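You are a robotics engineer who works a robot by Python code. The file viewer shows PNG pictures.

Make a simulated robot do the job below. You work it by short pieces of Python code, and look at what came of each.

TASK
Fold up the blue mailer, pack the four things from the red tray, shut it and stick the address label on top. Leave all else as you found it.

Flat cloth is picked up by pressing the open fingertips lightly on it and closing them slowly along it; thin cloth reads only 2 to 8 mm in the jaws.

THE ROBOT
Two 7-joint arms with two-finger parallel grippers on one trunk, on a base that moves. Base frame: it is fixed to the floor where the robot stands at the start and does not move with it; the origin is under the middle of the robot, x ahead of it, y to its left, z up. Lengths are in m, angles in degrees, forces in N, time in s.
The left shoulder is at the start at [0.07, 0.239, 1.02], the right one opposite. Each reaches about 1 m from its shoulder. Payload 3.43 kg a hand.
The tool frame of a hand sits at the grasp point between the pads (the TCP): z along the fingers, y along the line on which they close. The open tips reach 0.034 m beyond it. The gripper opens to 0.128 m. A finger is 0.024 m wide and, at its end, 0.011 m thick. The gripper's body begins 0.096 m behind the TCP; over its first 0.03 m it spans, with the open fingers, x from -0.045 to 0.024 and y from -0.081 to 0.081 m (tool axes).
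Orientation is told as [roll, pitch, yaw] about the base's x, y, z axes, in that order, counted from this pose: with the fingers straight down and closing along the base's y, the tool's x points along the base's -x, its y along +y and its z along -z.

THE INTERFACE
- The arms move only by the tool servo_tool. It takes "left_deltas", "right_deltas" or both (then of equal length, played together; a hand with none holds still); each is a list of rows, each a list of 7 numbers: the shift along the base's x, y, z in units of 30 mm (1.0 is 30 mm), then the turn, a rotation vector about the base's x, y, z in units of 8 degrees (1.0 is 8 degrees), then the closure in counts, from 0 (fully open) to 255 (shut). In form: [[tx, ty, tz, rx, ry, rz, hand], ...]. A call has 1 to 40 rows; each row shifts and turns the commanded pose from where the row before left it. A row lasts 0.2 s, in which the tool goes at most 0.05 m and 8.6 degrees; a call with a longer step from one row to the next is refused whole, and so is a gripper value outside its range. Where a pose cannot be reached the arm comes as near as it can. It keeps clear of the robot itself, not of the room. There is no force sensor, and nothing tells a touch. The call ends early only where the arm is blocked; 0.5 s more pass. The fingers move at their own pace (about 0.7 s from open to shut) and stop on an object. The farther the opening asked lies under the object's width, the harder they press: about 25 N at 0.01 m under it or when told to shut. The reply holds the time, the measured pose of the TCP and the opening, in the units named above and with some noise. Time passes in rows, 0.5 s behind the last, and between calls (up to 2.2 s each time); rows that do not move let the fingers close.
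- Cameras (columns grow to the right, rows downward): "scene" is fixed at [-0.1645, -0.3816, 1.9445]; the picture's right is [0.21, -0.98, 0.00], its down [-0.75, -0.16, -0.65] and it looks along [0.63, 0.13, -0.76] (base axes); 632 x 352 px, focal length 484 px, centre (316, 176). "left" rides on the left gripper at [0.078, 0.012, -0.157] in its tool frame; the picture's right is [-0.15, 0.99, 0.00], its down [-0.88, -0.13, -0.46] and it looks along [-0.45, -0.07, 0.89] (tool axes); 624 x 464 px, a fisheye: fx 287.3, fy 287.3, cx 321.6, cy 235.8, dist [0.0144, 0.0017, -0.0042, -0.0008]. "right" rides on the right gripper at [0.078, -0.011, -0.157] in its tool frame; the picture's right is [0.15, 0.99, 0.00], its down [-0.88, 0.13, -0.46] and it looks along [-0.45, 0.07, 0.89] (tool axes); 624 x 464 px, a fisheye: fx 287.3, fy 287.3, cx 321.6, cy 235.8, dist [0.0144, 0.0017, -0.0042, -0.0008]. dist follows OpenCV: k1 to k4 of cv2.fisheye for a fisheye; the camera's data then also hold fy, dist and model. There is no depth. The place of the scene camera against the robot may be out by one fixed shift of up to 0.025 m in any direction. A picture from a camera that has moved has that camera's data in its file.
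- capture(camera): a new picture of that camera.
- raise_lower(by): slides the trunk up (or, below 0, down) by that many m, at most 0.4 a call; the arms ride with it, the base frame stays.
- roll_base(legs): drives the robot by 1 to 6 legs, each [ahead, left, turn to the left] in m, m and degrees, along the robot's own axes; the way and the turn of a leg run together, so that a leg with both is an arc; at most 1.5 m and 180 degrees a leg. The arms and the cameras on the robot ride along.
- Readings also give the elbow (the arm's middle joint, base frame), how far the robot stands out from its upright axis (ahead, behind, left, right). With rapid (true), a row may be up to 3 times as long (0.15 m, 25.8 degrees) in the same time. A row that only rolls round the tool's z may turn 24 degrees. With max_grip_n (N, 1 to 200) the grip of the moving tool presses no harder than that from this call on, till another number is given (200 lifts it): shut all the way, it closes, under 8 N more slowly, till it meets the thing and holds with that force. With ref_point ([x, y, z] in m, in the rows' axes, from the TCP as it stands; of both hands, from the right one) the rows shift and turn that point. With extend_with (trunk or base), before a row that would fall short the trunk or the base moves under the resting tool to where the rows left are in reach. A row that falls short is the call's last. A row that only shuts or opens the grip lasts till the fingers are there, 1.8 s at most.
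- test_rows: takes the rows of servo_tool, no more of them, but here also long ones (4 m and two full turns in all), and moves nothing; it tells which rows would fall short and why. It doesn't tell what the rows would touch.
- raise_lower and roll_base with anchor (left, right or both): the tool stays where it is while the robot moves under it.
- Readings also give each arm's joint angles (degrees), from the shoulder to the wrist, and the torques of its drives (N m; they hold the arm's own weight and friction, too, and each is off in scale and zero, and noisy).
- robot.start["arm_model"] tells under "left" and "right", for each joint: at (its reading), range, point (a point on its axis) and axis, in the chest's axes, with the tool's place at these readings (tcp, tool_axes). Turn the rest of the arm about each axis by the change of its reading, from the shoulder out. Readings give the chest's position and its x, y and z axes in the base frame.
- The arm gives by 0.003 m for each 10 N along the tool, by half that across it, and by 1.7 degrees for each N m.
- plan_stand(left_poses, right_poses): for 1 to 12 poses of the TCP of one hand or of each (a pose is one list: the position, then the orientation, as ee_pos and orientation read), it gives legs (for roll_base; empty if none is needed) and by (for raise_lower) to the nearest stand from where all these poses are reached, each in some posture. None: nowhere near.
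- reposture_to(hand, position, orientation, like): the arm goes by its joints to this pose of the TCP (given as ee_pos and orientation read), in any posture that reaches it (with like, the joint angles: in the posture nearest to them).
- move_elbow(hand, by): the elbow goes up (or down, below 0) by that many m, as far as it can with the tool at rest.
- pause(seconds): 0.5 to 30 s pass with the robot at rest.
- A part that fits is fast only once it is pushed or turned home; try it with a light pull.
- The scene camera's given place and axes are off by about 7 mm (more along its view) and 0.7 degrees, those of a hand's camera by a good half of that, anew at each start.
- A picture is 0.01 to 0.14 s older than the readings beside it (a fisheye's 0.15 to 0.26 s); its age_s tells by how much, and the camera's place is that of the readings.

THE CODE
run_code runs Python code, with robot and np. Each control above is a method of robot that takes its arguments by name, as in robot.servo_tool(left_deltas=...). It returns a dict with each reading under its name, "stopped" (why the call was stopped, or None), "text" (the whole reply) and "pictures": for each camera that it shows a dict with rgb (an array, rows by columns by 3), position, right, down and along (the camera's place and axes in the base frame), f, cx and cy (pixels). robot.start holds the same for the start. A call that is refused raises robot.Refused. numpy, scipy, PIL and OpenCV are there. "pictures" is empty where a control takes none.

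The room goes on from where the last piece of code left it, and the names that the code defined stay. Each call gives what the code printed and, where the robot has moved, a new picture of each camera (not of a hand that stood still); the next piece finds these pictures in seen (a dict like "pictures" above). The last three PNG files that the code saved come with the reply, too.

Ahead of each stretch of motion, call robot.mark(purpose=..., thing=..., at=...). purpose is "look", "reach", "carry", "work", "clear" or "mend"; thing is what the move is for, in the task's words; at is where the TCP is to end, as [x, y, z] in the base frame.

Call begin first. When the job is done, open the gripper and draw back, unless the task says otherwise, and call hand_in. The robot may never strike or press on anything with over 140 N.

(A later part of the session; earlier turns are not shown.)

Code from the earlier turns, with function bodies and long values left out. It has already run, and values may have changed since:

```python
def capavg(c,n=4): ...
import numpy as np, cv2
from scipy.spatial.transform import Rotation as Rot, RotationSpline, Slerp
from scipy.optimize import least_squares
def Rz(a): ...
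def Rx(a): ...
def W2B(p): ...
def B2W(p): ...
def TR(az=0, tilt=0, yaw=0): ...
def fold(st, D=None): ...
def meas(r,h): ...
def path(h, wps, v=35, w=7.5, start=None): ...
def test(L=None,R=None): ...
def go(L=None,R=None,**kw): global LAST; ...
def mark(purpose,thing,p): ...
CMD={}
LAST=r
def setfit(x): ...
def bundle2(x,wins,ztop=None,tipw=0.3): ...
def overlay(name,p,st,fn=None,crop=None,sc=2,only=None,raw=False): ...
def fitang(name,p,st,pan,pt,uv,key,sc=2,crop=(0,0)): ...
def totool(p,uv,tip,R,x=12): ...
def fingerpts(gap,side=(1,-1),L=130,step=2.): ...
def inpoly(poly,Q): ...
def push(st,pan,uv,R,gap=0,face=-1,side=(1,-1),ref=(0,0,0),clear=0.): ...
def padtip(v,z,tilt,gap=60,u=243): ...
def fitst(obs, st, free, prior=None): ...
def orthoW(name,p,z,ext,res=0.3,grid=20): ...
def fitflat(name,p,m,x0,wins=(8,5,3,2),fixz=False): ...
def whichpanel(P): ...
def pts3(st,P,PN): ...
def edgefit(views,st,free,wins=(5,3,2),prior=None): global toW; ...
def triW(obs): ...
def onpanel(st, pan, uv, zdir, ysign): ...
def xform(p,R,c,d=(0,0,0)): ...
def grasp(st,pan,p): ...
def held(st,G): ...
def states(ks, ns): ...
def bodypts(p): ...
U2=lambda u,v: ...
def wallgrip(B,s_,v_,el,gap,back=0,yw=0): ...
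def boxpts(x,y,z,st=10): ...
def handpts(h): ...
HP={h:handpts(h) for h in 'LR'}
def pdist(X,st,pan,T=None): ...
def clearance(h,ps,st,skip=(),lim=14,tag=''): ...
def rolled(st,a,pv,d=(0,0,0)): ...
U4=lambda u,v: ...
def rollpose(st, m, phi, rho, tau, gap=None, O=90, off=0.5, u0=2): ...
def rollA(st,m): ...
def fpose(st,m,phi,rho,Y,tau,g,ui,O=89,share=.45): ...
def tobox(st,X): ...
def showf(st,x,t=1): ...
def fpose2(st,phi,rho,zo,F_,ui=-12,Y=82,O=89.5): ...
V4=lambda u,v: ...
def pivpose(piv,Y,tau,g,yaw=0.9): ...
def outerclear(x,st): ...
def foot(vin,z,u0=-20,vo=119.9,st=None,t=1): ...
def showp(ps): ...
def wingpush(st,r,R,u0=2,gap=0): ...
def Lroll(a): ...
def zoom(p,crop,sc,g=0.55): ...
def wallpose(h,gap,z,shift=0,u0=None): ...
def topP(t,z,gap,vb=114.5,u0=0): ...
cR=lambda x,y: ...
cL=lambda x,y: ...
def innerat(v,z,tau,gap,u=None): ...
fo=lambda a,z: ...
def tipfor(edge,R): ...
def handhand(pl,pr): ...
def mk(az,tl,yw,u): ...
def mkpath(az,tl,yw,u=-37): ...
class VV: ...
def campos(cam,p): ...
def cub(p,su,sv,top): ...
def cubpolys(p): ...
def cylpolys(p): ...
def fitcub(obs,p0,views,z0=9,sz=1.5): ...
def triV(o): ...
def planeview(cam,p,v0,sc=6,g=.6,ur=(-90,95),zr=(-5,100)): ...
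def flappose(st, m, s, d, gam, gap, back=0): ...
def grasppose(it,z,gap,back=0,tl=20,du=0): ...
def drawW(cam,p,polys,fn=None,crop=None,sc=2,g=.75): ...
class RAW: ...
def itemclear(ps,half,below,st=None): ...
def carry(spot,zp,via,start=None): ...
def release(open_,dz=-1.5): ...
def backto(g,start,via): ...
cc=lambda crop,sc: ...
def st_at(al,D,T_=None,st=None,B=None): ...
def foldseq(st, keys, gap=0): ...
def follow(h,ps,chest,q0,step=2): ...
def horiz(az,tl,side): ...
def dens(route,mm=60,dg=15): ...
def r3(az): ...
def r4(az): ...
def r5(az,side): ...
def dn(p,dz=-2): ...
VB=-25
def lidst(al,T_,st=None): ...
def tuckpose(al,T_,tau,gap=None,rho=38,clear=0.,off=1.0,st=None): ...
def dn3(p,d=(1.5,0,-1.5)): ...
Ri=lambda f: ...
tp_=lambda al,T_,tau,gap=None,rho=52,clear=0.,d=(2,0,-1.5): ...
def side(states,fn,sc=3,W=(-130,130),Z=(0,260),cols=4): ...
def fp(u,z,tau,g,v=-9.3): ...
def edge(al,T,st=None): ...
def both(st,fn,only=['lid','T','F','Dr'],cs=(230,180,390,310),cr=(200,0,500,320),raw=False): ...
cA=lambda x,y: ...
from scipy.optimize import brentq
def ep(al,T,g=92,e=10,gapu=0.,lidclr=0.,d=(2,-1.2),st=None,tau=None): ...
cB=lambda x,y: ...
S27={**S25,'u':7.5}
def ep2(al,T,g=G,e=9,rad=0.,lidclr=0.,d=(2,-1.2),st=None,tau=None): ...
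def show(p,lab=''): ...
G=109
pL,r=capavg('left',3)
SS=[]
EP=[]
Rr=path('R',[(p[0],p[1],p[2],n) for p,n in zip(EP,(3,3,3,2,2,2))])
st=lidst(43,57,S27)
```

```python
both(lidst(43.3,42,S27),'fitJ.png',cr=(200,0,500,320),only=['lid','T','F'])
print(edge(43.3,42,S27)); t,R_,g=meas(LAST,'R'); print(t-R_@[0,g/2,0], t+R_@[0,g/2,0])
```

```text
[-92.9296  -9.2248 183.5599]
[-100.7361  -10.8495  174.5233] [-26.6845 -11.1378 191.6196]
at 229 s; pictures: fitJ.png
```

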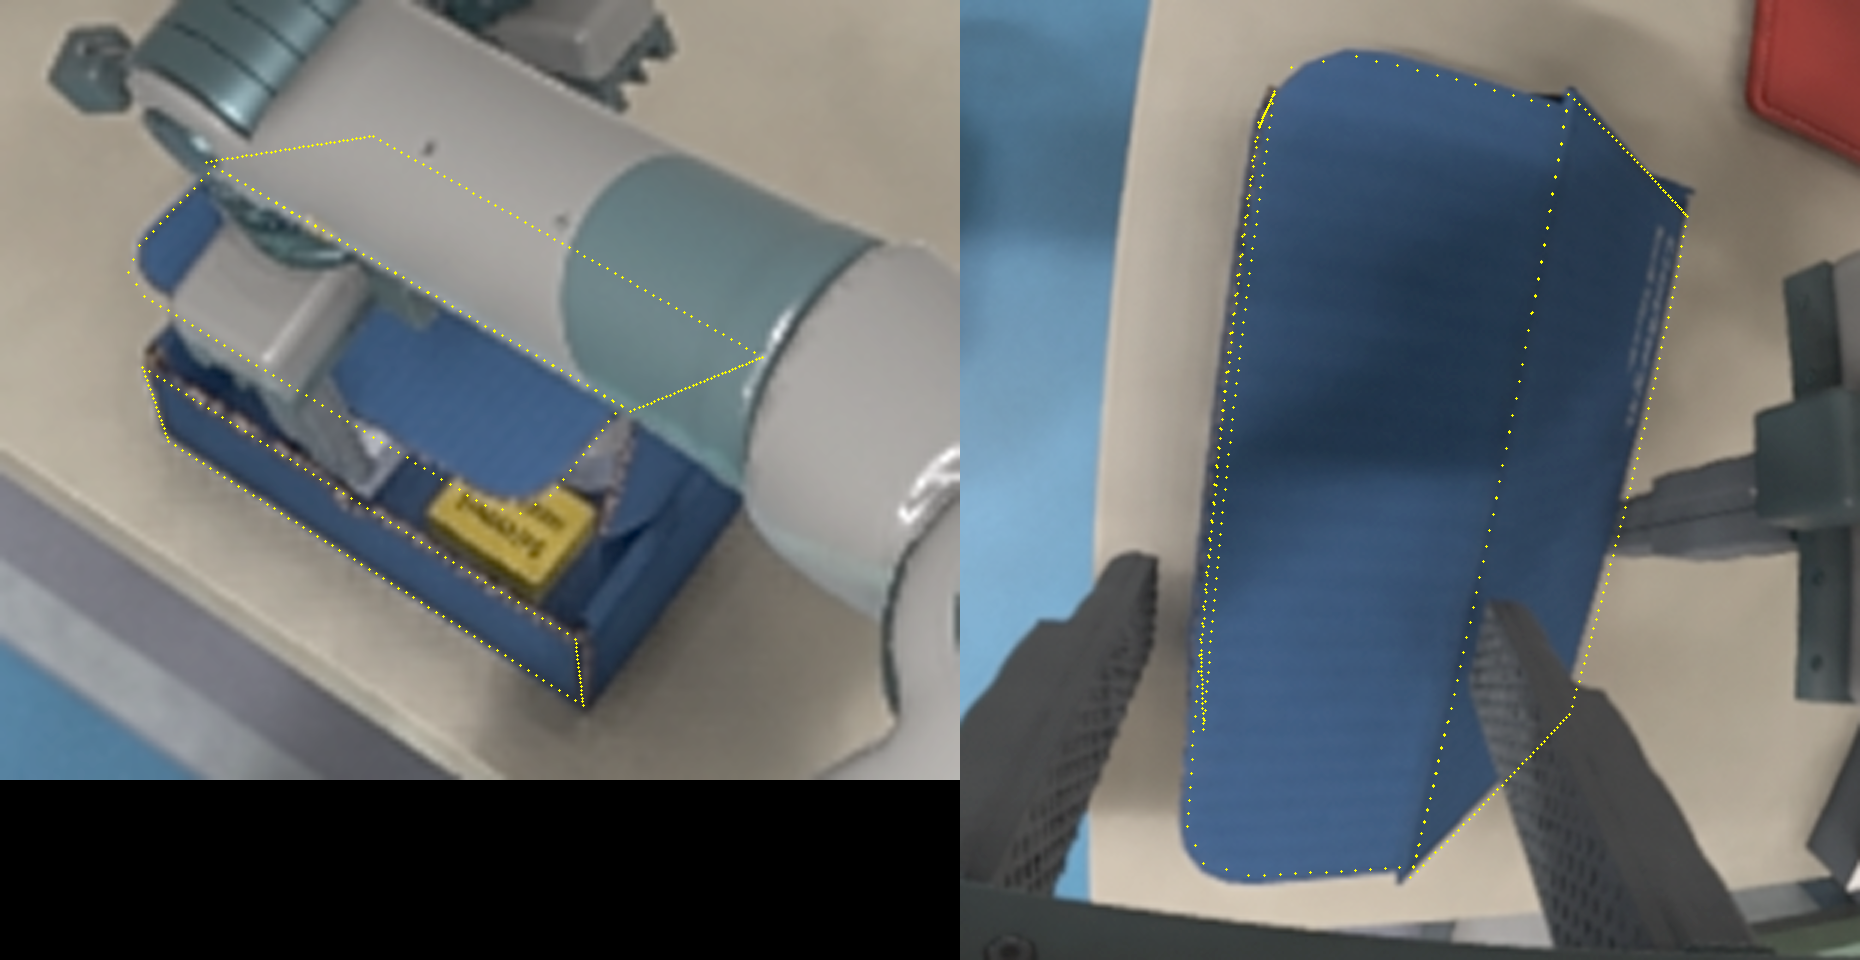

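```python
def fc(al,T,g=70,rho=44,rad=0.,lidclr=3.,d=(2.5,-1.2),st=None,tau=None,up=0.):
    st=st or S27
    TT=fold(lidst(al,T,st))[1]; Rt,tt=TT['T']; Rp,tp=TT['lid']
    P=(Rt@np.array([298.5+rho,VB,-1.4])+tt)[[0,2]]; n=-Rt[[0,2],2]
    H=np.array([st['u']+76.4,79.6]); rd=H-P; rd/=np.linalg.norm(rd)
    def mk(tau):
        t=np.radians(tau); y=np.array([np.cos(t),np.sin(t)])
        return P+n*(max(0,10.5*y@n)+up),y
    def f(tau):
        c,y=mk(tau); b=c+g*y; q=(np.array([b[0],-9.3,b[1]])-tp)@Rp
        return -q[2]-1.4-lidclr
    if tau is None: tau=brentq(f,-30,50)
    c,y=mk(tau); clr=f(tau)+lidclr; c=c+rad*rd
    return fp(c[0]+d[0],c[1]+d[1],tau,g),round(clr,1)
FP=[fp(-96,196,13,70),fp(-72,200,13,70)];SS=[('a',lidst(44,38,S27),FP[0]),('b',lidst(44,38,S27),FP[1])]
for al,T,rd,tau in [(43,42,1,13),(40.5,56,3,14),(38,72,4,15),(35,88,5,17),(32,101,6,19),(28,108,6,20),(24,107,6,20),(21,105,6,20)]:
    p,c=fc(al,T,rad=rd,tau=tau); FP.append(p); show(p,(al,T,c)); SS.append((f'{al},{T}',lidst(al,T,S27),p))
side(SS,'side5.png',cols=5,W=(-120,100),Z=(0,230))
Rr=path('R',[(p[0],p[1],p[2],2) for p in FP]); test(None,Rr)
```

```text
(43, 42, np.float64(30.1)) tau 13.0 front [-66.7 184.4] back [  1.5 200.2] [44]
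(40.5, 56, np.float64(19.9)) tau 14.0 front [-68.1 163.5] back [ -0.1 180.5] [46]
(38, 72, np.float64(13.1)) tau 15.0 front [-65.6 145.3] back [  2.  163.4] [49]
(35, 88, np.float64(9.8)) tau 17.0 front [-59.6 128.1] back [  7.4 148.6] [46]
(32, 101, np.float64(9.5)) tau 19.0 front [-52.3 115.4] back [ 13.9 138.2] [41]
(28, 108, np.float64(8.3)) tau 20.0 front [-49.3 104.3] back [ 16.4 128.2] [40]
(24, 107, np.float64(4.7)) tau 20.0 front [-51.6  94.9] back [ 14.2 118.8] [43]
(21, 105, np.float64(1.6)) tau 20.0 front [-53.8  87.9] back [ 12.  111.8] [45]
20 rows: every row is in reach
at 229 s; pictures: scene
```

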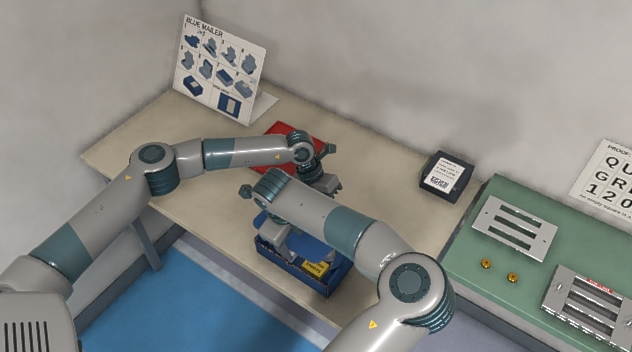

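```python
FP[0]=fp(-95,198,13,70); FP[1]=fp(-71,200,13,70)
mark('work','tuck flap of the blue mailer',FP[6])
Rr=path('R',[(p[0],p[1],p[2],n) for p,n in zip(FP[:7],(2,2,2,2,2,2,2))])
r=go(None,Rr)
pS,r=capavg('scene',4); pR,r=capavg('right',3)
st=lidst(32,101,{**S27,'u':10})
both(st,'fitK.png',cr=(200,0,500,320),only=['lid','T','F'])
t,R_,g=meas(LAST,'R'); print(t-R_@[0,g/2,0], t+R_@[0,g/2,0])
```

```text
t 232.6 stopped None
L tip [ 97.3 -14.   59.9] err [-3.7 -1.   2.9] rot err [0.3 0.2 0.2] gap 0.3 q [ 87  13 -93  58 -73  68  41] tq [32.28, -2.36, 9.71, -0.47, 0.35, 0.04, -0.02]
R tip [-24.   -8.6 128.4] err [-4.8  0.8  1.6] rot err [0.2 0.5 0. ] gap 70.6 q [ 108   17 -109  105  -96   71   -1] tq [32.88, 1.52, 7.32, -4.87, -0.86, 0.09, -0.13]
[-57.4943  -8.4841 117.1564] [  9.4571  -8.6791 139.558 ]
at 233 s; pictures: scene, right, fitK.png
```

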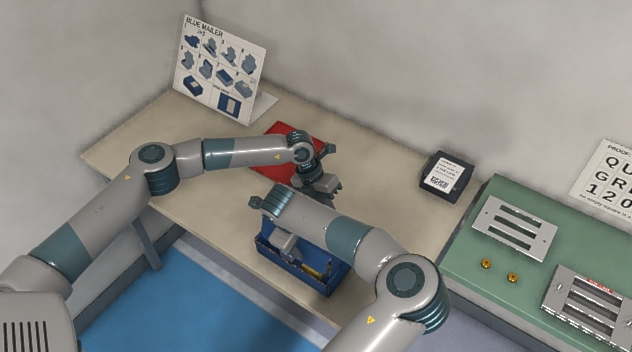

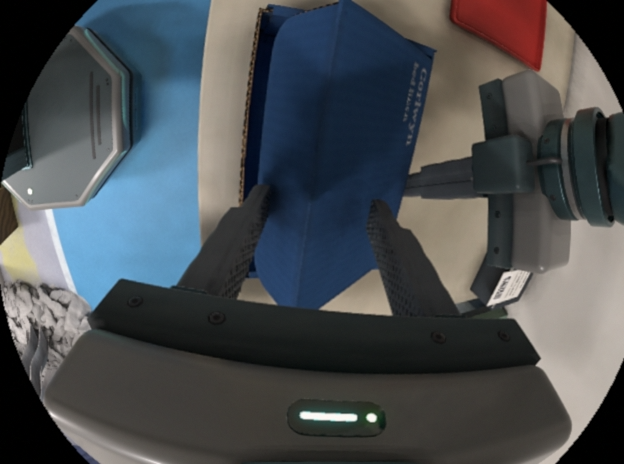

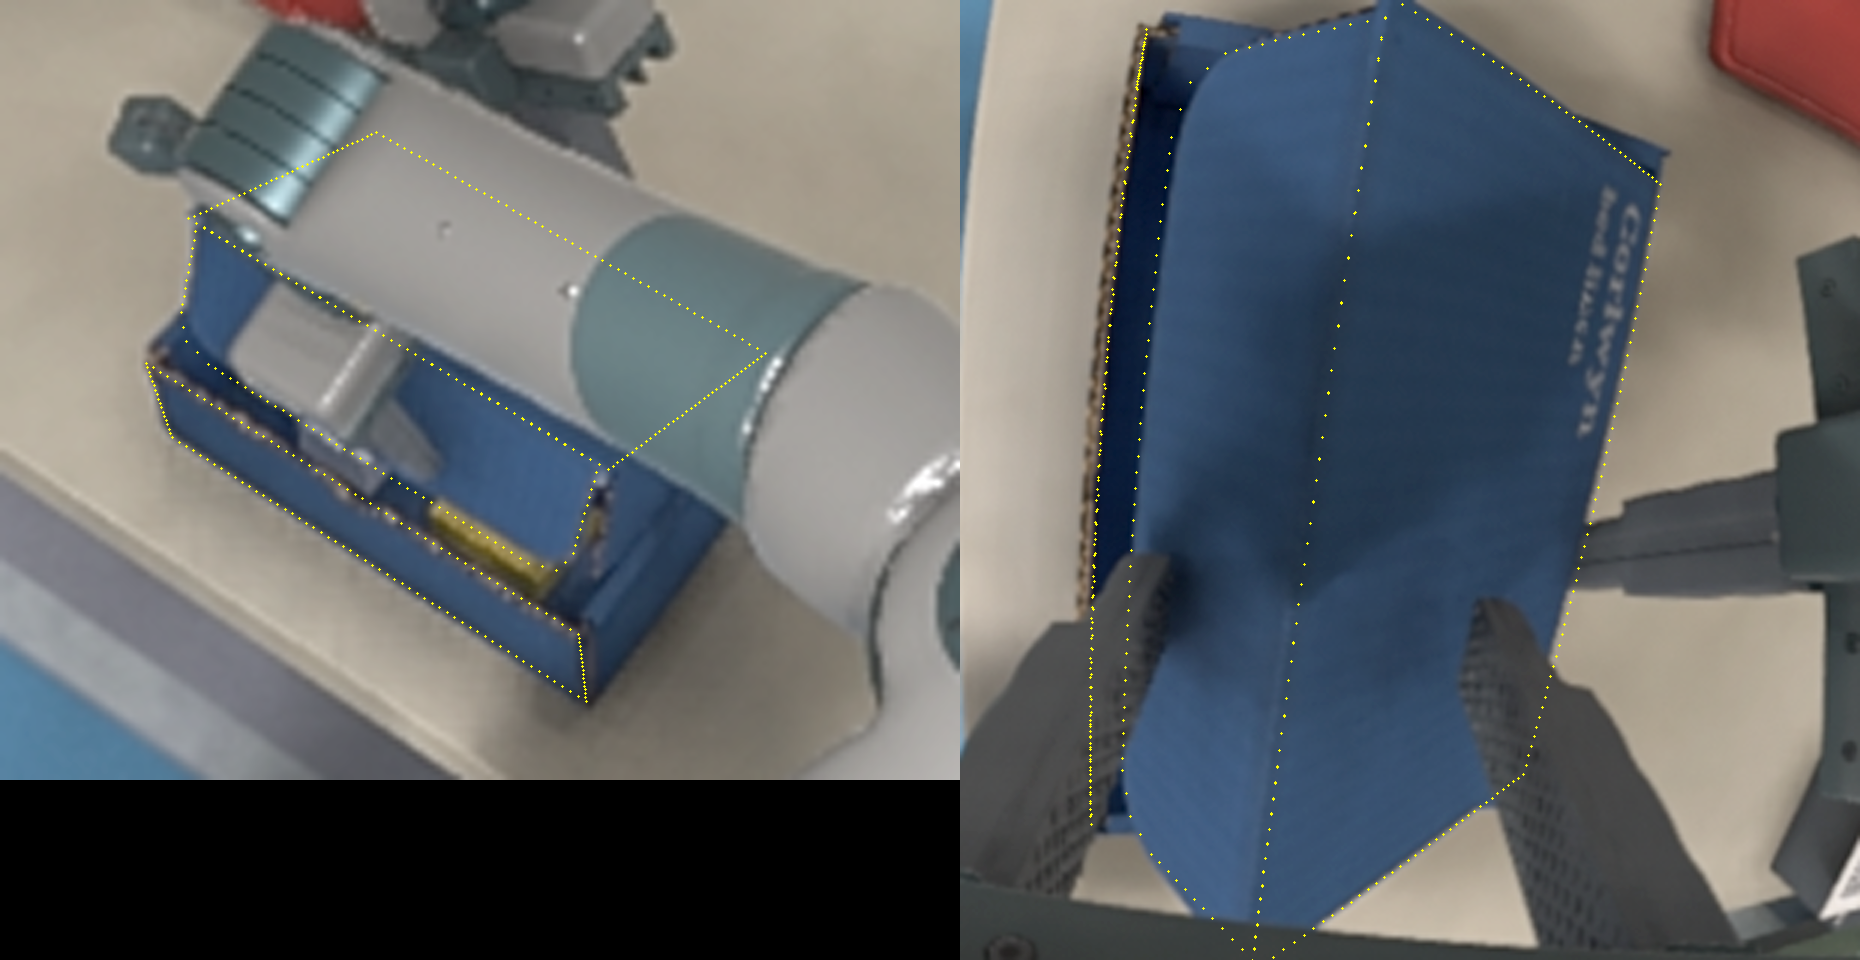

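```python
def fb(f,b):
    f=np.array(f,float);b=np.array(b,float);d=b-f; return fp(f[0],f[1],np.degrees(np.arctan2(d[1],d[0])),float(np.hypot(*d)))
FP=[fp(-51.5,104.5,20,70),fp(-53.8,95,20,70),fp(-55.8,88,19,70),fb((-70,90),(9.5,106)),fb((-82,89),(7.5,100)),fb((-83,83),(6.5,92))]
FP[-1]=fp(-83,83,5.7,FP[-2][2])
for p in FP: show(p,round(p[2],1))
show(fp(-83.5,68,4,FP[-1][2]))
mark('work','lid of the blue mailer',FP[-1])
Rr=path('R',[(p[0],p[1],p[2],n) for p,n in zip(FP,(2,2,2,2,2,2))])
r=go(None,Rr)
pS,r=capavg('scene',4); pR,r=capavg('right',3)
st=lidst(10,93,S27)
both(st,'fitL.png',cr=(200,0,500,320),only=['lid','F'])
t,R_,g=meas(LAST,'R'); print(t-R_@[0,g/2,0], t+R_@[0,g/2,0])
```

```text
70 tau 20.0 front [-51.5 104.5] back [ 14.3 128.4] [43]
70 tau 20.0 front [-53.8  95. ] back [ 12.  118.9] [45]
70 tau 19.0 front [-55.8  88. ] back [ 10.4 110.8] [44]
81.1 tau 11.4 front [-70.  90.] back [  9.5 106. ] [32]
90.2 tau 7.0 front [-82.  89.] back [  7.5 100. ] [28]
90.2 tau 5.7 front [-83.  83.] back [ 6.7 92. ] [26]
 tau 4.0 front [-83.5  68. ] back [ 6.5 74.3] [22]
t 235.3 stopped None
L tip [ 96.8 -13.9  59.7] err [-4.2 -0.9  2.7] rot err [0.4 0.2 0.1] gap 0.3 q [ 87  13 -93  59 -73  69  41] tq [33.52, -2.18, 9.58, -1.66, 0.02, -0.33, -0.1]
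R tip [-40.2  -8.6  91.2] err [-2.1  0.7  3.7] rot err [ 0.2 -0.7 -0.2] gap 90.7 q [ 104   16 -109   98  -86   73  -10] tq [30.26, 1.66, 6.55, -2.47, 0.56, 0.14, -0.05]
[-85.3141  -8.3793  86.157 ] [ 4.8193 -8.8866 96.2672]
at 235 s; pictures: scene, right, fitL.png
```

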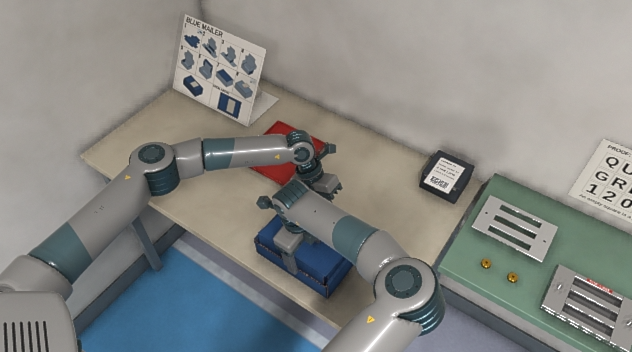

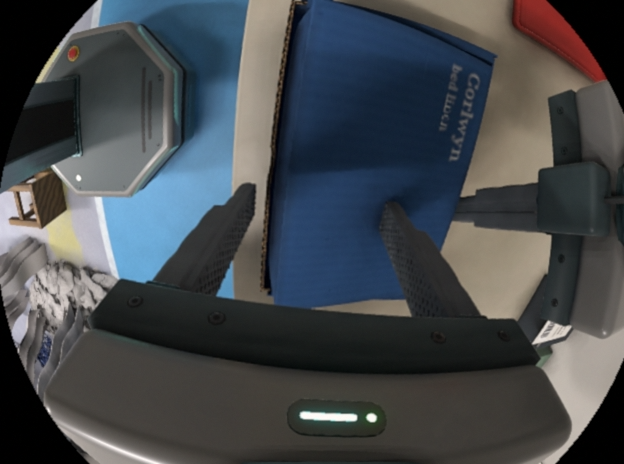

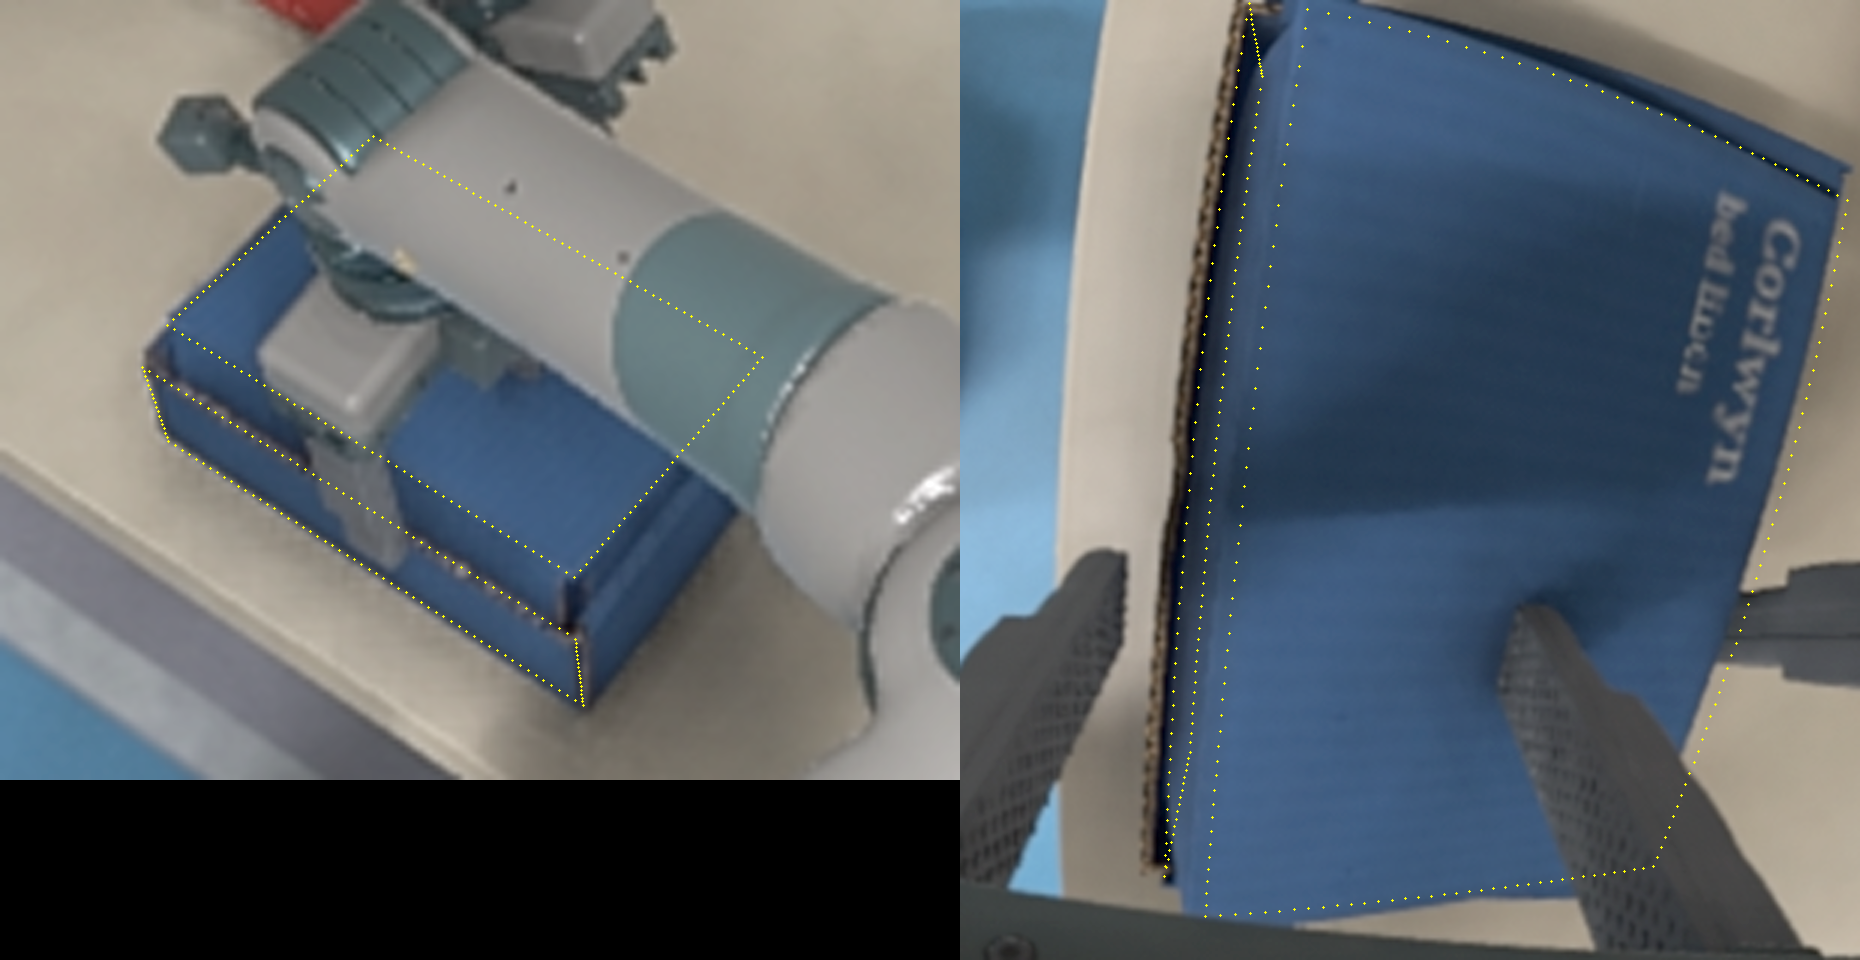

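```python
p=fp(-84.5,67.7,4,CMD['R'][2]); show(p)
mark('work','lid of the blue mailer',p)
r=go(None,path('R',[(p[0],p[1],p[2],4)]))
pS,r=capavg('scene',4); pR,r=capavg('right',3); pL,r=capavg('left',3)
st=lidst(0,92,S27)
both(st,'fitM.png',cr=(200,0,500,320),only=['lid','F'])
overlay('left',pL,st,'c7.png',crop=(100,150,520,400),sc=3,only=['lid','B','base'])
t,R_,g=meas(LAST,'R'); print(t-R_@[0,g/2,0], t+R_@[0,g/2,0])
```

```text
tau 4.0 front [-84.5  67.7] back [ 5.5 74. ] [23]
t 236.3 stopped None
L tip [ 96.7 -14.4  59.9] err [-4.3 -1.4  2.9] rot err [0.4 0.2 0.1] gap 0.3 q [ 87  13 -93  58 -73  69  41] tq [33.13, -1.94, 9.91, -1.3, 0.02, -0.39, -0.08]
R tip [-42.7 -10.   75.2] err [-3.2 -0.6  4.4] rot err [-0.  -0.5 -0. ] gap 90.0 q [ 102   16 -109   96  -85   73  -11] tq [29.79, 0.64, 6.61, -3.43, 0.38, -0.49, -0.11]
[-87.5556  -9.8809  71.6742] [  2.1669 -10.0375  78.7355]
at 236 s; pictures: scene, right, fitM.png, c7.png
```

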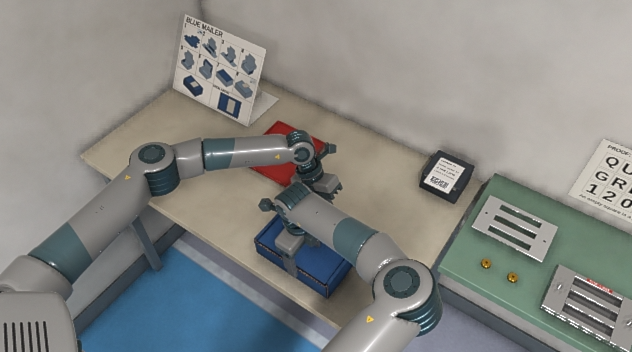

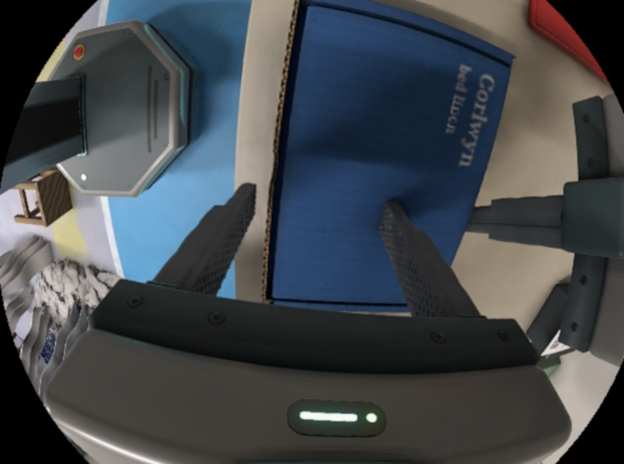

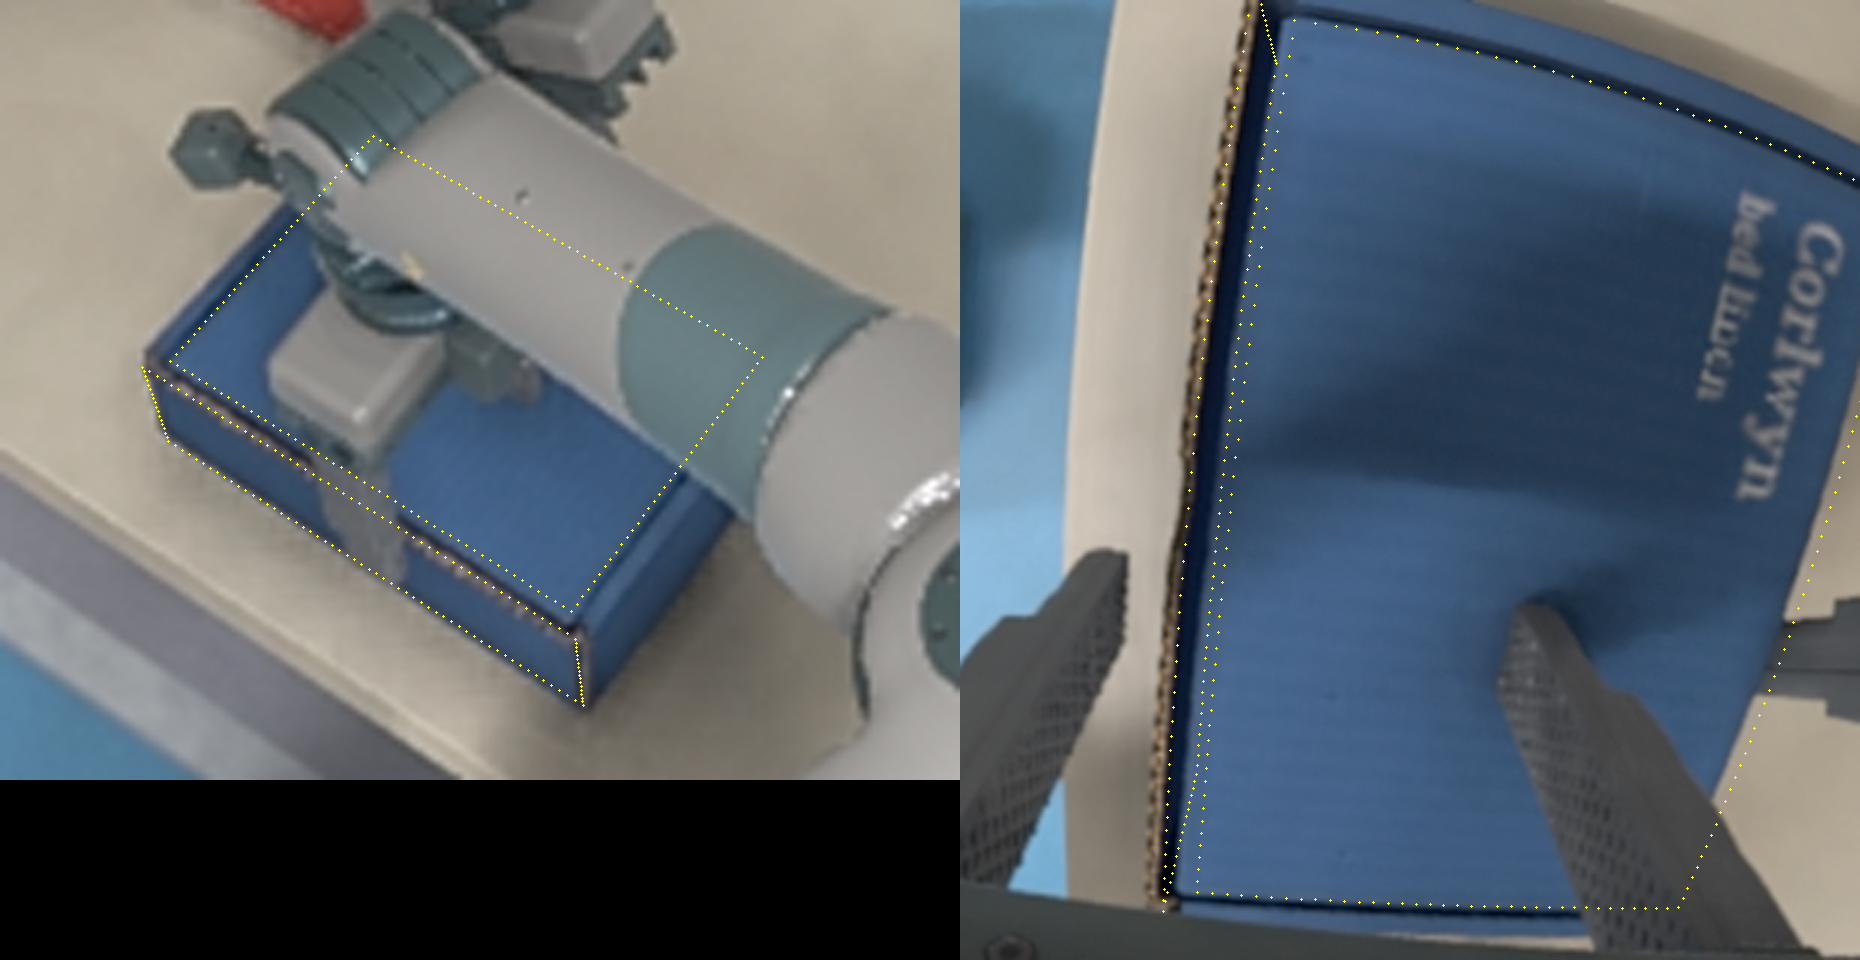

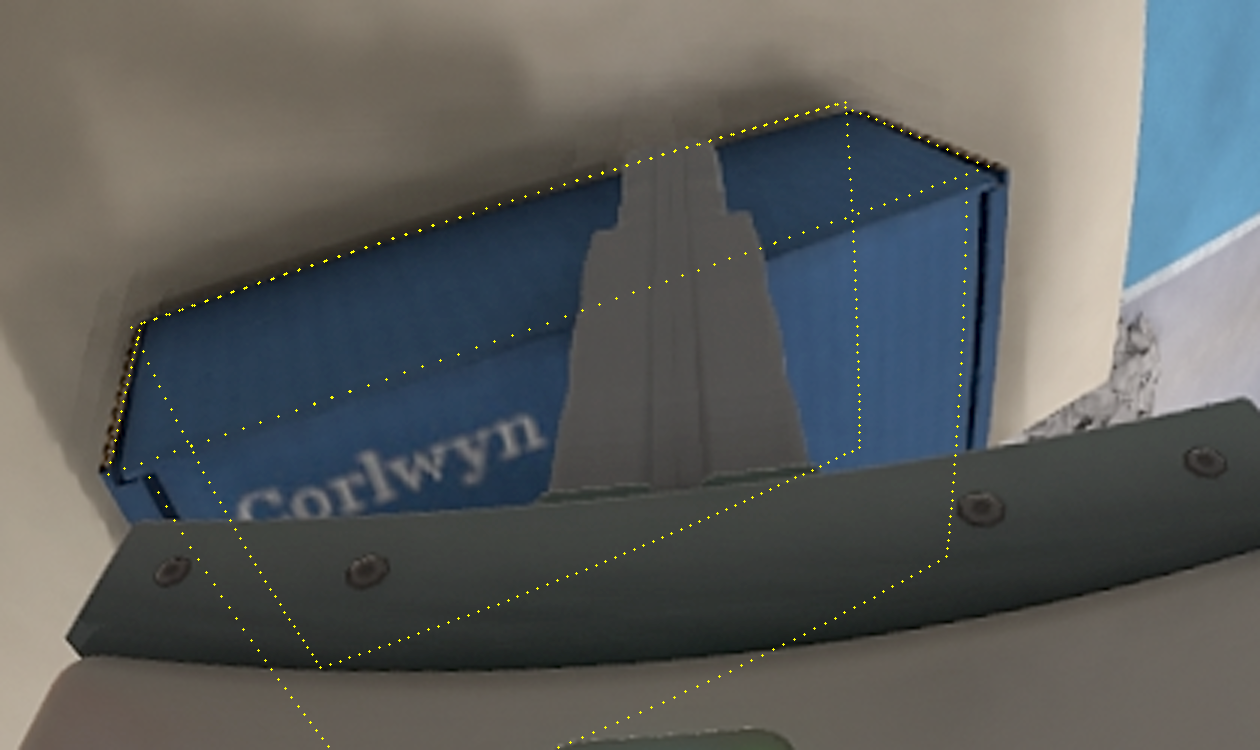

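```python
AM=robot.start['arm_model']
import json
print(json.dumps(AM['right'],default=lambda x:np.asarray(x).tolist()))
print(HP['R'].min(0),HP['R'].max(0),len(HP['R']))
print(B2W(LAST['right_elbow']),B2W(LAST['chest position']))
print(W2B([0,0,0]),W2B([100,0,0]))
for z0 in range(-300,-100,20):
    m=(HP['R'][:,2]>=z0)&(HP['R'][:,2]<z0+20)
    if m.any(): print(z0,HP['R'][m].min(0)[:2].round(),HP['R'][m].max(0)[:2].round())
```

```text
{"at": [15.03, 110.48, 9.43, 121.26, -59.71, 99.73, -147.16], "range": [[-66.0, 170.0], [-23.0, 147.0], [-147.0, 147.0], [2.0, 144.0], [-164.0, 164.0], [-115.0, 115.0], [-172.0, 172.0]], "point": [[0.0669, -0.1614, 0.0009], [0.0669, -0.2375, 0.001], [0.0551, -0.3578, 0.0446], [0.0573, -0.6367, 0.1597], [0.1592, -0.6041, 0.1946], [0.3485, -0.4816, 0.2338], [0.3488, -0.4817, 0.1788]], "axis": [[0.0, -1.0, 0.0019], [-0.965, -0.0005, -0.2623], [-0.0918, -0.9361, 0.3394], [-0.4006, 0.3468, 0.8481], [0.8269, 0.5355, 0.1716], [-0.5428, 0.8398, -0.005], [0.0049, -0.0028, -1.0]], "slides": [false, false, false, false, false, false, false], "tcp": [0.3497, -0.4822, -0.0022], "tool_axes": [[-1.0, -0.0006, -0.0049], [-0.0006, 1.0, -0.0028], [0.0049, -0.0028, -1.0]]}
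[ -45.  -81. -315.] [ 100.   81. -130.] 822
[-173.2341 -318.2788  436.7   ] [-653.4049    5.6058  359.8   ]
[ 0.496  -0.2205  0.775 ] [ 0.5878 -0.2601  0.775 ]
-300 [-42. -42.] [42. 42.]
-280 [-42. -42.] [42. 42.]
-260 [-42. -42.] [42. 42.]
-240 [-42. -42.] [100.  42.]
-220 [-42. -42.] [100.  42.]
-200 [-45. -81.] [100.  81.]
-180 [-45. -81.] [100.  81.]
-160 [-45. -81.] [24. 81.]
-140 [-45. -81.] [24. 81.]
at 236 s; pictures: none, as the robot has not moved
```

```python
RWB=np.array([W2B([1000,0,0])-W2B([0,0,0]),W2B([0,1000,0])-W2B([0,0,0]),W2B([0,0,1000])-W2B([0,0,0])]).T
def chestW(r):
    return B2W(r['chest position']), RWB.T@np.array(r['chest axes']).T
CH=chestW(LAST)
def FK(h,q,ch=None):
    ch=ch or CH; M=AM[h]; Rc=np.eye(3); t=np.zeros(3); P=[]
    for i in range(7):
        p=np.array(M['point'][i])*1000; a=np.array(M['axis'][i]); P.append(Rc@p+t)
        Ri_=Rot.from_rotvec(a/np.linalg.norm(a)*np.radians(q[i]-M['at'][i])).as_matrix()
        t=Rc@(p-Ri_@p)+t; Rc=Rc@Ri_
    tcp=Rc@(np.array(M['tcp'])*1000)+t; Rt=Rc@np.array(M['tool_axes']).T
    P=np.array(P)@ch[1].T+ch[0]; Rt=ch[1]@Rt; tcp=ch[1]@tcp+ch[0]
    return P,tcp+34*Rt[:,2],Rt
for h,k in(('right','R'),('left','L')):
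    P,tp,Rt=FK(h,LAST[h+'_joint angles']); m=meas(LAST,k); print(P.round(0).tolist(),(tp-m[0]).round(1),np.degrees(Rot.from_matrix(Rt@m[1].T).magnitude()).round(2))
def IK(h,tip,R,q0,j3=None,ch=None,w=0.03):
    lo,hi=np.array(AM[h]['range']).T
    def res(q):
        P,t,Rt=FK(h,q,ch); e=[*(t-tip),*(np.degrees(Rot.from_matrix(Rt@R.T).as_rotvec())*4),*(w*(q-q0))]
        if j3 is not None: e.append(3*(q[2]-j3))
        return e
    s=least_squares(res,np.clip(q0,lo+1,hi-1),bounds=(lo,hi)); P,t,Rt=FK(h,s.x,ch)
    return s.x,np.linalg.norm(t-tip)+np.degrees(Rot.from_matrix(Rt@R.T).magnitude())
OBS={'table':((-114,520),(-279,900),(-35,5.4)),'box':((-80,86),(-106,137),(5,83)),'bench':((157,600),(-1500,-290),(-60,62)),'disp':((388,500),(-245,-125),(5,80))}
def boxd(X,b):
    lo=np.array([x[0] for x in b]);hi=np.array([x[1] for x in b]); return np.linalg.norm(np.maximum(0,np.maximum(lo-X,X-hi)),axis=1)
def armpts(h,q,gap=30,ch=None):
    P,t,Rt=FK(h,q,ch); k='R' if h=='right' else 'L'
    A=np.vstack([np.linspace(P[2],P[3],8),np.linspace(P[3],P[4],4),np.linspace(P[4],P[5],8)]); ra=np.r_[[72]*8,[72]*4,np.linspace(62,56,8)]
    H=np.vstack([t+HP[k]@Rt.T,t+fingerpts(gap,step=8)@Rt.T])
    return np.vstack([A,H]),np.r_[ra,np.zeros(len(H))],len(A)
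def armclear(h,q,gap=30,other=None,ch=None):
    X,ra,n=armpts(h,q,gap,ch); o={}
    for k,b in OBS.items():
        d=boxd(X,b)-ra; o[k]=(int(d[:n].min()),int(d[n:].min()))
    if other is not None:
        Y,rb,_=other; D=np.linalg.norm(X[::2,None]-Y[None,::2],axis=2)-ra[::2,None]-rb[None,::2]; o['L']=int(D.min())
    return o
OL=armpts('left',LAST['left_joint angles'],0)
for nm,tip in(('pick',(372,-185.5,80)),('place',(-37,-7,98))):
  for j3 in(-110,-90,-70,-50,-30,-10):
    q,e=IK('right',np.array(tip,float),horiz(0,80,-1),np.array([55,16,j3,50,-1,-15,-44.]) if nm=='pick' else np.array([11,11,j3,137,-33,-74,-53.]),j3=j3)
    print(nm,q.round(),round(e,1),FK('right',q)[0][3].round(),armclear('right',q,10,OL))
```

```text
[[-585.0, -155.0, 360.0], [-585.0, -231.0, 361.0], [-464.0, -266.0, 386.0], [-170.0, -317.0, 436.0], [-115.0, -222.0, 411.0], [-66.0, -8.0, 345.0], [-62.0, -8.0, 291.0]] [-1.2  1.   1.1] 0.31
[[-588.0, 171.0, 360.0], [-588.0, 247.0, 360.0], [-464.0, 278.0, 352.0], [-165.0, 316.0, 334.0], [-66.0, 263.0, 325.0], [95.0, 101.0, 307.0], [95.0, 78.0, 257.0]] [-1.7  3.1  1.7] 0.18
pick [  78.   16. -110.   46.  -13.  -33.   31.] 0.0 [-175. -316.  263.] {'table': (65, 17), 'box': (36, 37), 'bench': (77, 40), 'disp': (229, 15), 'L': 118}
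pick [ 71.  17. -90.  46. -17. -31.  15.] 0.0 [-187. -322.  226.] {'table': (65, 17), 'box': (36, 37), 'bench': (77, 40), 'disp': (229, 15), 'L': 118}
pick [ 65.  16. -70.  46. -20. -28.  -1.] 0.0 [-199. -316.  190.] {'table': (65, 17), 'box': (36, 37), 'bench': (77, 40), 'disp': (229, 15), 'L': 118}
pick [ 59.  12. -50.  46. -22. -25. -19.] 0.0 [-212. -297.  157.] {'table': (54, 17), 'box': (37, 37), 'bench': (77, 40), 'disp': (229, 15), 'L': 118}
pick [ 54.   7. -30.  46. -21. -21. -40.] 0.0 [-222. -265.  132.] {'table': (33, 17), 'box': (37, 37), 'bench': (77, 40), 'disp': (229, 15), 'L': 118}
pick [ 52.   0. -10.  46. -16. -18. -66.] 0.0 [-230. -225.  119.] {'table': (22, 17), 'box': (35, 37), 'bench': (77, 40), 'disp': (229, 15), 'L': 118}
place [  71.   16. -110.  125.  -15. -112.   14.] 0.0 [-190. -318.  214.] {'table': (127, 74), 'box': (121, 0), 'bench': (307, 335), 'disp': (526, 436), 'L': 115}
place [  53.   19.  -90.  125.  -28. -104.   -7.] 0.0 [-253. -340.  109.] {'table': (99, 74), 'box': (138, 0), 'bench': (340, 335), 'disp': (568, 436), 'L': 115}
place [ 35.  16. -70. 125. -37. -92. -26.] 0.0 [-337. -319.   20.] {'table': (128, 74), 'box': (168, 0), 'bench': (402, 335), 'disp': (626, 436), 'L': 115}
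place [ 17.   6. -50. 125. -43. -76. -45.] 0.0 [-442. -250.  -45.] {'table': (176, 74), 'box': (175, 0), 'bench': (481, 335), 'disp': (647, 436), 'L': 115}
place [  0. -14. -30. 125. -41. -54. -71.] 0.0 [-557. -112.  -51.] {'table': (178, 74), 'box': (175, 0), 'bench': (490, 335), 'disp': (647, 436), 'L': 115}
place [ -5. -23. -18. 126. -25. -44. -93.] 17.1 [-591.  -55.  -31.] {'table': (169, 63), 'box': (167, 0), 'bench': (470, 321), 'disp': (637, 427), 'L': 113}
at 236 s; pictures: none, as the robot has not moved
```

```python
q0=np.array(LAST['right_joint angles'])
def jroute(qa,qb,n=12,v=False):
    w={};tips=[]
    for s in np.linspace(0,1,n):
        q=qa+(qb-qa)*s; o=armclear('right',q,30,OL); tips.append(FK('right',q)[1])
        for k,x in o.items(): w[k]=min(w.get(k,999),np.min(x))
    tips=np.array(tips); d=tips[-1]-tips[0]; d/=np.linalg.norm(d); dev=np.linalg.norm(np.cross(tips-tips[0],d),axis=1).max()
    if v: print(tips.round().astype(int).tolist())
    return {k:int(x) for k,x in w.items()},int(dev),int(np.linalg.norm(np.diff(tips,axis=0),axis=1).sum())
for az in(0,10):
  for j3 in (-105,):
    qE,e=IK('right',np.array([325-0,-185.5-47*np.tan(np.radians(az)),135.]),horiz(az,80,-1),np.array([78,16,j3,46,-13,-33,31.]),j3=j3)
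    qP,e2=IK('right',np.array([372,-185.5,80.]),horiz(az,80,-1),qE,j3=j3)
    print('az',az,qE.round(),round(e,1),'pick',qP.round(),armclear('right',qP,30,OL))
    for tip,R_ in [((-40,-30,190),TR(0,10,-90)),((10,-130,190),TR(0,15,-90)),((60,-190,190),TR(0,20,-90)),((60,-190,190),Rz(-45)@TR(45,20,-90)),((60,-190,190),Rz(45)@TR(-45,20,-90)),((120,-200,170),Rz(-60)@TR(60,35,-90))]:
        qS,e=IK('right',np.array(tip,float),R_,q0,j3=-108)
        print(tip,qS.round(),round(e,1),jroute(qS,qE))
```

```text
az 0 [  82.   26. -105.   69.   -6.  -44.   18.] 0.0 pick [  77.   16. -105.   46.  -14.  -32.   27.] {'table': (65, 17), 'box': (36, 37), 'bench': (77, 40), 'disp': (229, 18), 'L': 118}
(-40, -30, 190) [ 114.   20. -108.  100.  -79.   75.  -12.] 0.0 ({'table': 72, 'box': 41, 'bench': 82, 'disp': 73, 'L': -11}, 218, 716)
(10, -130, 190) [ 112.   31. -108.  101.  -87.   75.  -21.] 0.0 ({'table': 72, 'box': 46, 'bench': 82, 'disp': 73, 'L': 0}, 224, 648)
(60, -190, 190) [ 110.   36. -108.   97.  -92.   72.  -28.] 0.0 ({'table': 72, 'box': 48, 'bench': 82, 'disp': 73, 'L': 1}, 219, 590)
(60, -190, 190) [ 110.   36. -108.   97.  -92.   72.   17.] 0.0 ({'table': 72, 'box': 48, 'bench': 82, 'disp': 73, 'L': 1}, 219, 590)
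(60, -190, 190) [ 110.   36. -108.   97.  -92.   72.  -73.] 0.0 ({'table': 72, 'box': 48, 'bench': 82, 'disp': 73, 'L': 1}, 219, 590)
(120, -200, 170) [ 105.   38. -108.   99. -112.   64.   39.] 0.0 ({'table': 72, 'box': 46, 'bench': 82, 'disp': 73, 'L': 2}, 213, 561)
az 10 [  82.   30. -105.   68.  -15.  -30.   23.] 0.0 pick [  76.   19. -105.   45.  -32.  -20.   41.] {'table': (65, 17), 'box': (79, 86), 'bench': (43, 28), 'disp': (225, 16), 'L': 163}
(-40, -30, 190) [ 114.   20. -108.  100.  -79.   75.  -12.] 0.0 ({'table': 72, 'box': 59, 'bench': 47, 'disp': 71, 'L': 1}, 182, 642)
(10, -130, 190) [ 112.   31. -108.  101.  -87.   75.  -21.] 0.0 ({'table': 72, 'box': 70, 'bench': 47, 'disp': 71, 'L': 1}, 188, 574)
(60, -190, 190) [ 110.   36. -108.   97.  -92.   72.  -28.] 0.0 ({'table': 72, 'box': 71, 'bench': 47, 'disp': 71, 'L': 2}, 184, 516)
(60, -190, 190) [ 110.   36. -108.   97.  -92.   72.   17.] 0.0 ({'table': 72, 'box': 67, 'bench': 47, 'disp': 71, 'L': 2}, 184, 516)
(60, -190, 190) [ 110.   36. -108.   97.  -92.   72.  -73.] 0.0 ({'table': 72, 'box': 67, 'bench': 47, 'disp': 71, 'L': 4}, 184, 516)
(120, -200, 170) [ 105.   38. -108.   99. -112.   64.   39.] 0.0 ({'table': 72, 'box': 45, 'bench': 47, 'disp': 71, 'L': 16}, 178, 483)
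at 236 s; pictures: none, as the robot has not moved
```

```python
AZ=6
RH=horiz(AZ,80,-1)
PK=np.array([372,-185.5,80.])
Etip=PK-45*RH[:,2]+[0,0,32]
qE,e=IK('right',Etip,RH,np.array([80,26,-105,65,-13,-33,25.]),j3=-105); print(Etip.round(),qE.round(),armclear('right',qE,30,OL))
for qS in ([96,32,-107,84,-130,24,50],[94,34,-107,80,-125,22,50],[98,36,-107,86,-135,28,60],[93,35,-107,78,-130,25,60]):
    qS=np.array(qS,float); P,t,R_=FK('right',qS); print(qS,t.round(),R_[:,2].round(2),R_[:,0].round(2),jroute(qS,qE,v=True))
```

```text
[ 328. -190.  120.] [  81.   27. -105.   67.  -13.  -35.   23.] {'table': (105, 57), 'box': (83, 68), 'bench': (101, 58), 'disp': (279, 64), 'L': 138}
[[230, -72, 187], [220, -51, 175], [215, -33, 171], [215, -20, 174], [221, -14, 181], [233, -16, 188], [251, -27, 194], [271, -46, 195], [291, -74, 189], [309, -109, 174], [322, -148, 151], [328, -190, 120]]
[  96.   32. -107.   84. -130.   24.   50.] [230. -72. 187.] [ 0.75  0.45 -0.48] [0.38 0.31 0.87] ({'table': 57, 'box': 64, 'bench': 58, 'disp': 64, 'L': 16}, 48, 310)
[[248, -121, 164], [239, -95, 157], [235, -74, 157], [235, -59, 162], [241, -50, 170], [251, -49, 179], [266, -57, 185], [282, -72, 186], [299, -95, 181], [313, -123, 169], [324, -156, 148], [328, -190, 120]]
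[  94.   34. -107.   80. -125.   22.   50.] [ 248. -121.  164.] [ 0.76  0.42 -0.5 ] [0.46 0.2  0.87] ({'table': 57, 'box': 68, 'bench': 58, 'disp': 64, 'L': 38}, 61, 279)
[[241, -131, 212], [230, -103, 193], [222, -78, 183], [219, -58, 182], [223, -44, 186], [233, -39, 193], [249, -44, 199], [269, -59, 200], [289, -82, 194], [308, -114, 179], [322, -150, 154], [328, -190, 120]]
[  98.   36. -107.   86. -135.   28.   60.] [ 241. -131.  212.] [ 0.81  0.36 -0.46] [0.41 0.2  0.89] ({'table': 57, 'box': 67, 'bench': 58, 'disp': 64, 'L': 43}, 89, 325)
[[265, -167, 151], [254, -136, 140], [247, -108, 139], [245, -86, 144], [248, -72, 154], [256, -66, 164], [268, -69, 173], [284, -81, 178], [300, -100, 176], [314, -127, 166], [324, -157, 147], [328, -190, 120]]
[  93.   35. -107.   78. -130.   25.   60.] [ 265. -167.  151.] [ 0.8   0.32 -0.51] [0.51 0.09 0.85] ({'table': 57, 'box': 68, 'bench': 58, 'disp': 64, 'L': 50}, 94, 290)
at 236 s; pictures: none, as the robot has not moved
```

```python
lift=(np.array([-25,-30,135.]),Rz(-8)@TR(8,8,-90),60)
res=[]
import itertools
for j1,j2,j4,j5,j6 in itertools.product((92,97),(34,39,44),(78,86),(-100,-115,-130),(20,)):
    qS=np.array([j1,j2,-107,j4,j5,j6,-j5-80.]); P,t,R_=FK('right',qS)
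    w,dev,ln=jroute(qS,qE,n=8)
    res.append((int(ln+np.linalg.norm(t-lift[0])),qS.round().tolist(),t.round().tolist(),w,dev))
for x in sorted([r_ for r_ in res if r_[3]['L']>=45 and r_[2][2]>120],key=lambda x:x[0])[:8]: print(x)
```

```text
(505, [97.0, 39.0, -107.0, 86.0, -100.0, 20.0, 20.0], [199.0, -113.0, 186.0], {'table': 57, 'box': 68, 'bench': 58, 'disp': 64, 'L': 63}, 72)
(518, [92.0, 39.0, -107.0, 86.0, -115.0, 20.0, 35.0], [199.0, -127.0, 126.0], {'table': 57, 'box': 68, 'bench': 58, 'disp': 64, 'L': 50}, 87)
(526, [92.0, 39.0, -107.0, 78.0, -100.0, 20.0, 20.0], [233.0, -177.0, 125.0], {'table': 57, 'box': 68, 'bench': 58, 'disp': 64, 'L': 76}, 88)
(527, [97.0, 34.0, -107.0, 78.0, -100.0, 20.0, 20.0], [243.0, -107.0, 197.0], {'table': 57, 'box': 68, 'bench': 58, 'disp': 64, 'L': 55}, 53)
(527, [97.0, 44.0, -107.0, 86.0, -100.0, 20.0, 20.0], [206.0, -180.0, 187.0], {'table': 57, 'box': 68, 'bench': 58, 'disp': 64, 'L': 93}, 84)
(537, [97.0, 39.0, -107.0, 86.0, -115.0, 20.0, 35.0], [216.0, -127.0, 196.0], {'table': 57, 'box': 68, 'bench': 58, 'disp': 64, 'L': 63}, 71)
(546, [92.0, 44.0, -107.0, 86.0, -115.0, 20.0, 35.0], [205.0, -195.0, 127.0], {'table': 57, 'box': 68, 'bench': 58, 'disp': 64, 'L': 84}, 98)
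(547, [97.0, 39.0, -107.0, 78.0, -100.0, 20.0, 20.0], [250.0, -177.0, 198.0], {'table': 57, 'box': 68, 'bench': 58, 'disp': 64, 'L': 86}, 77)
at 236 s; pictures: none, as the robot has not moved
```

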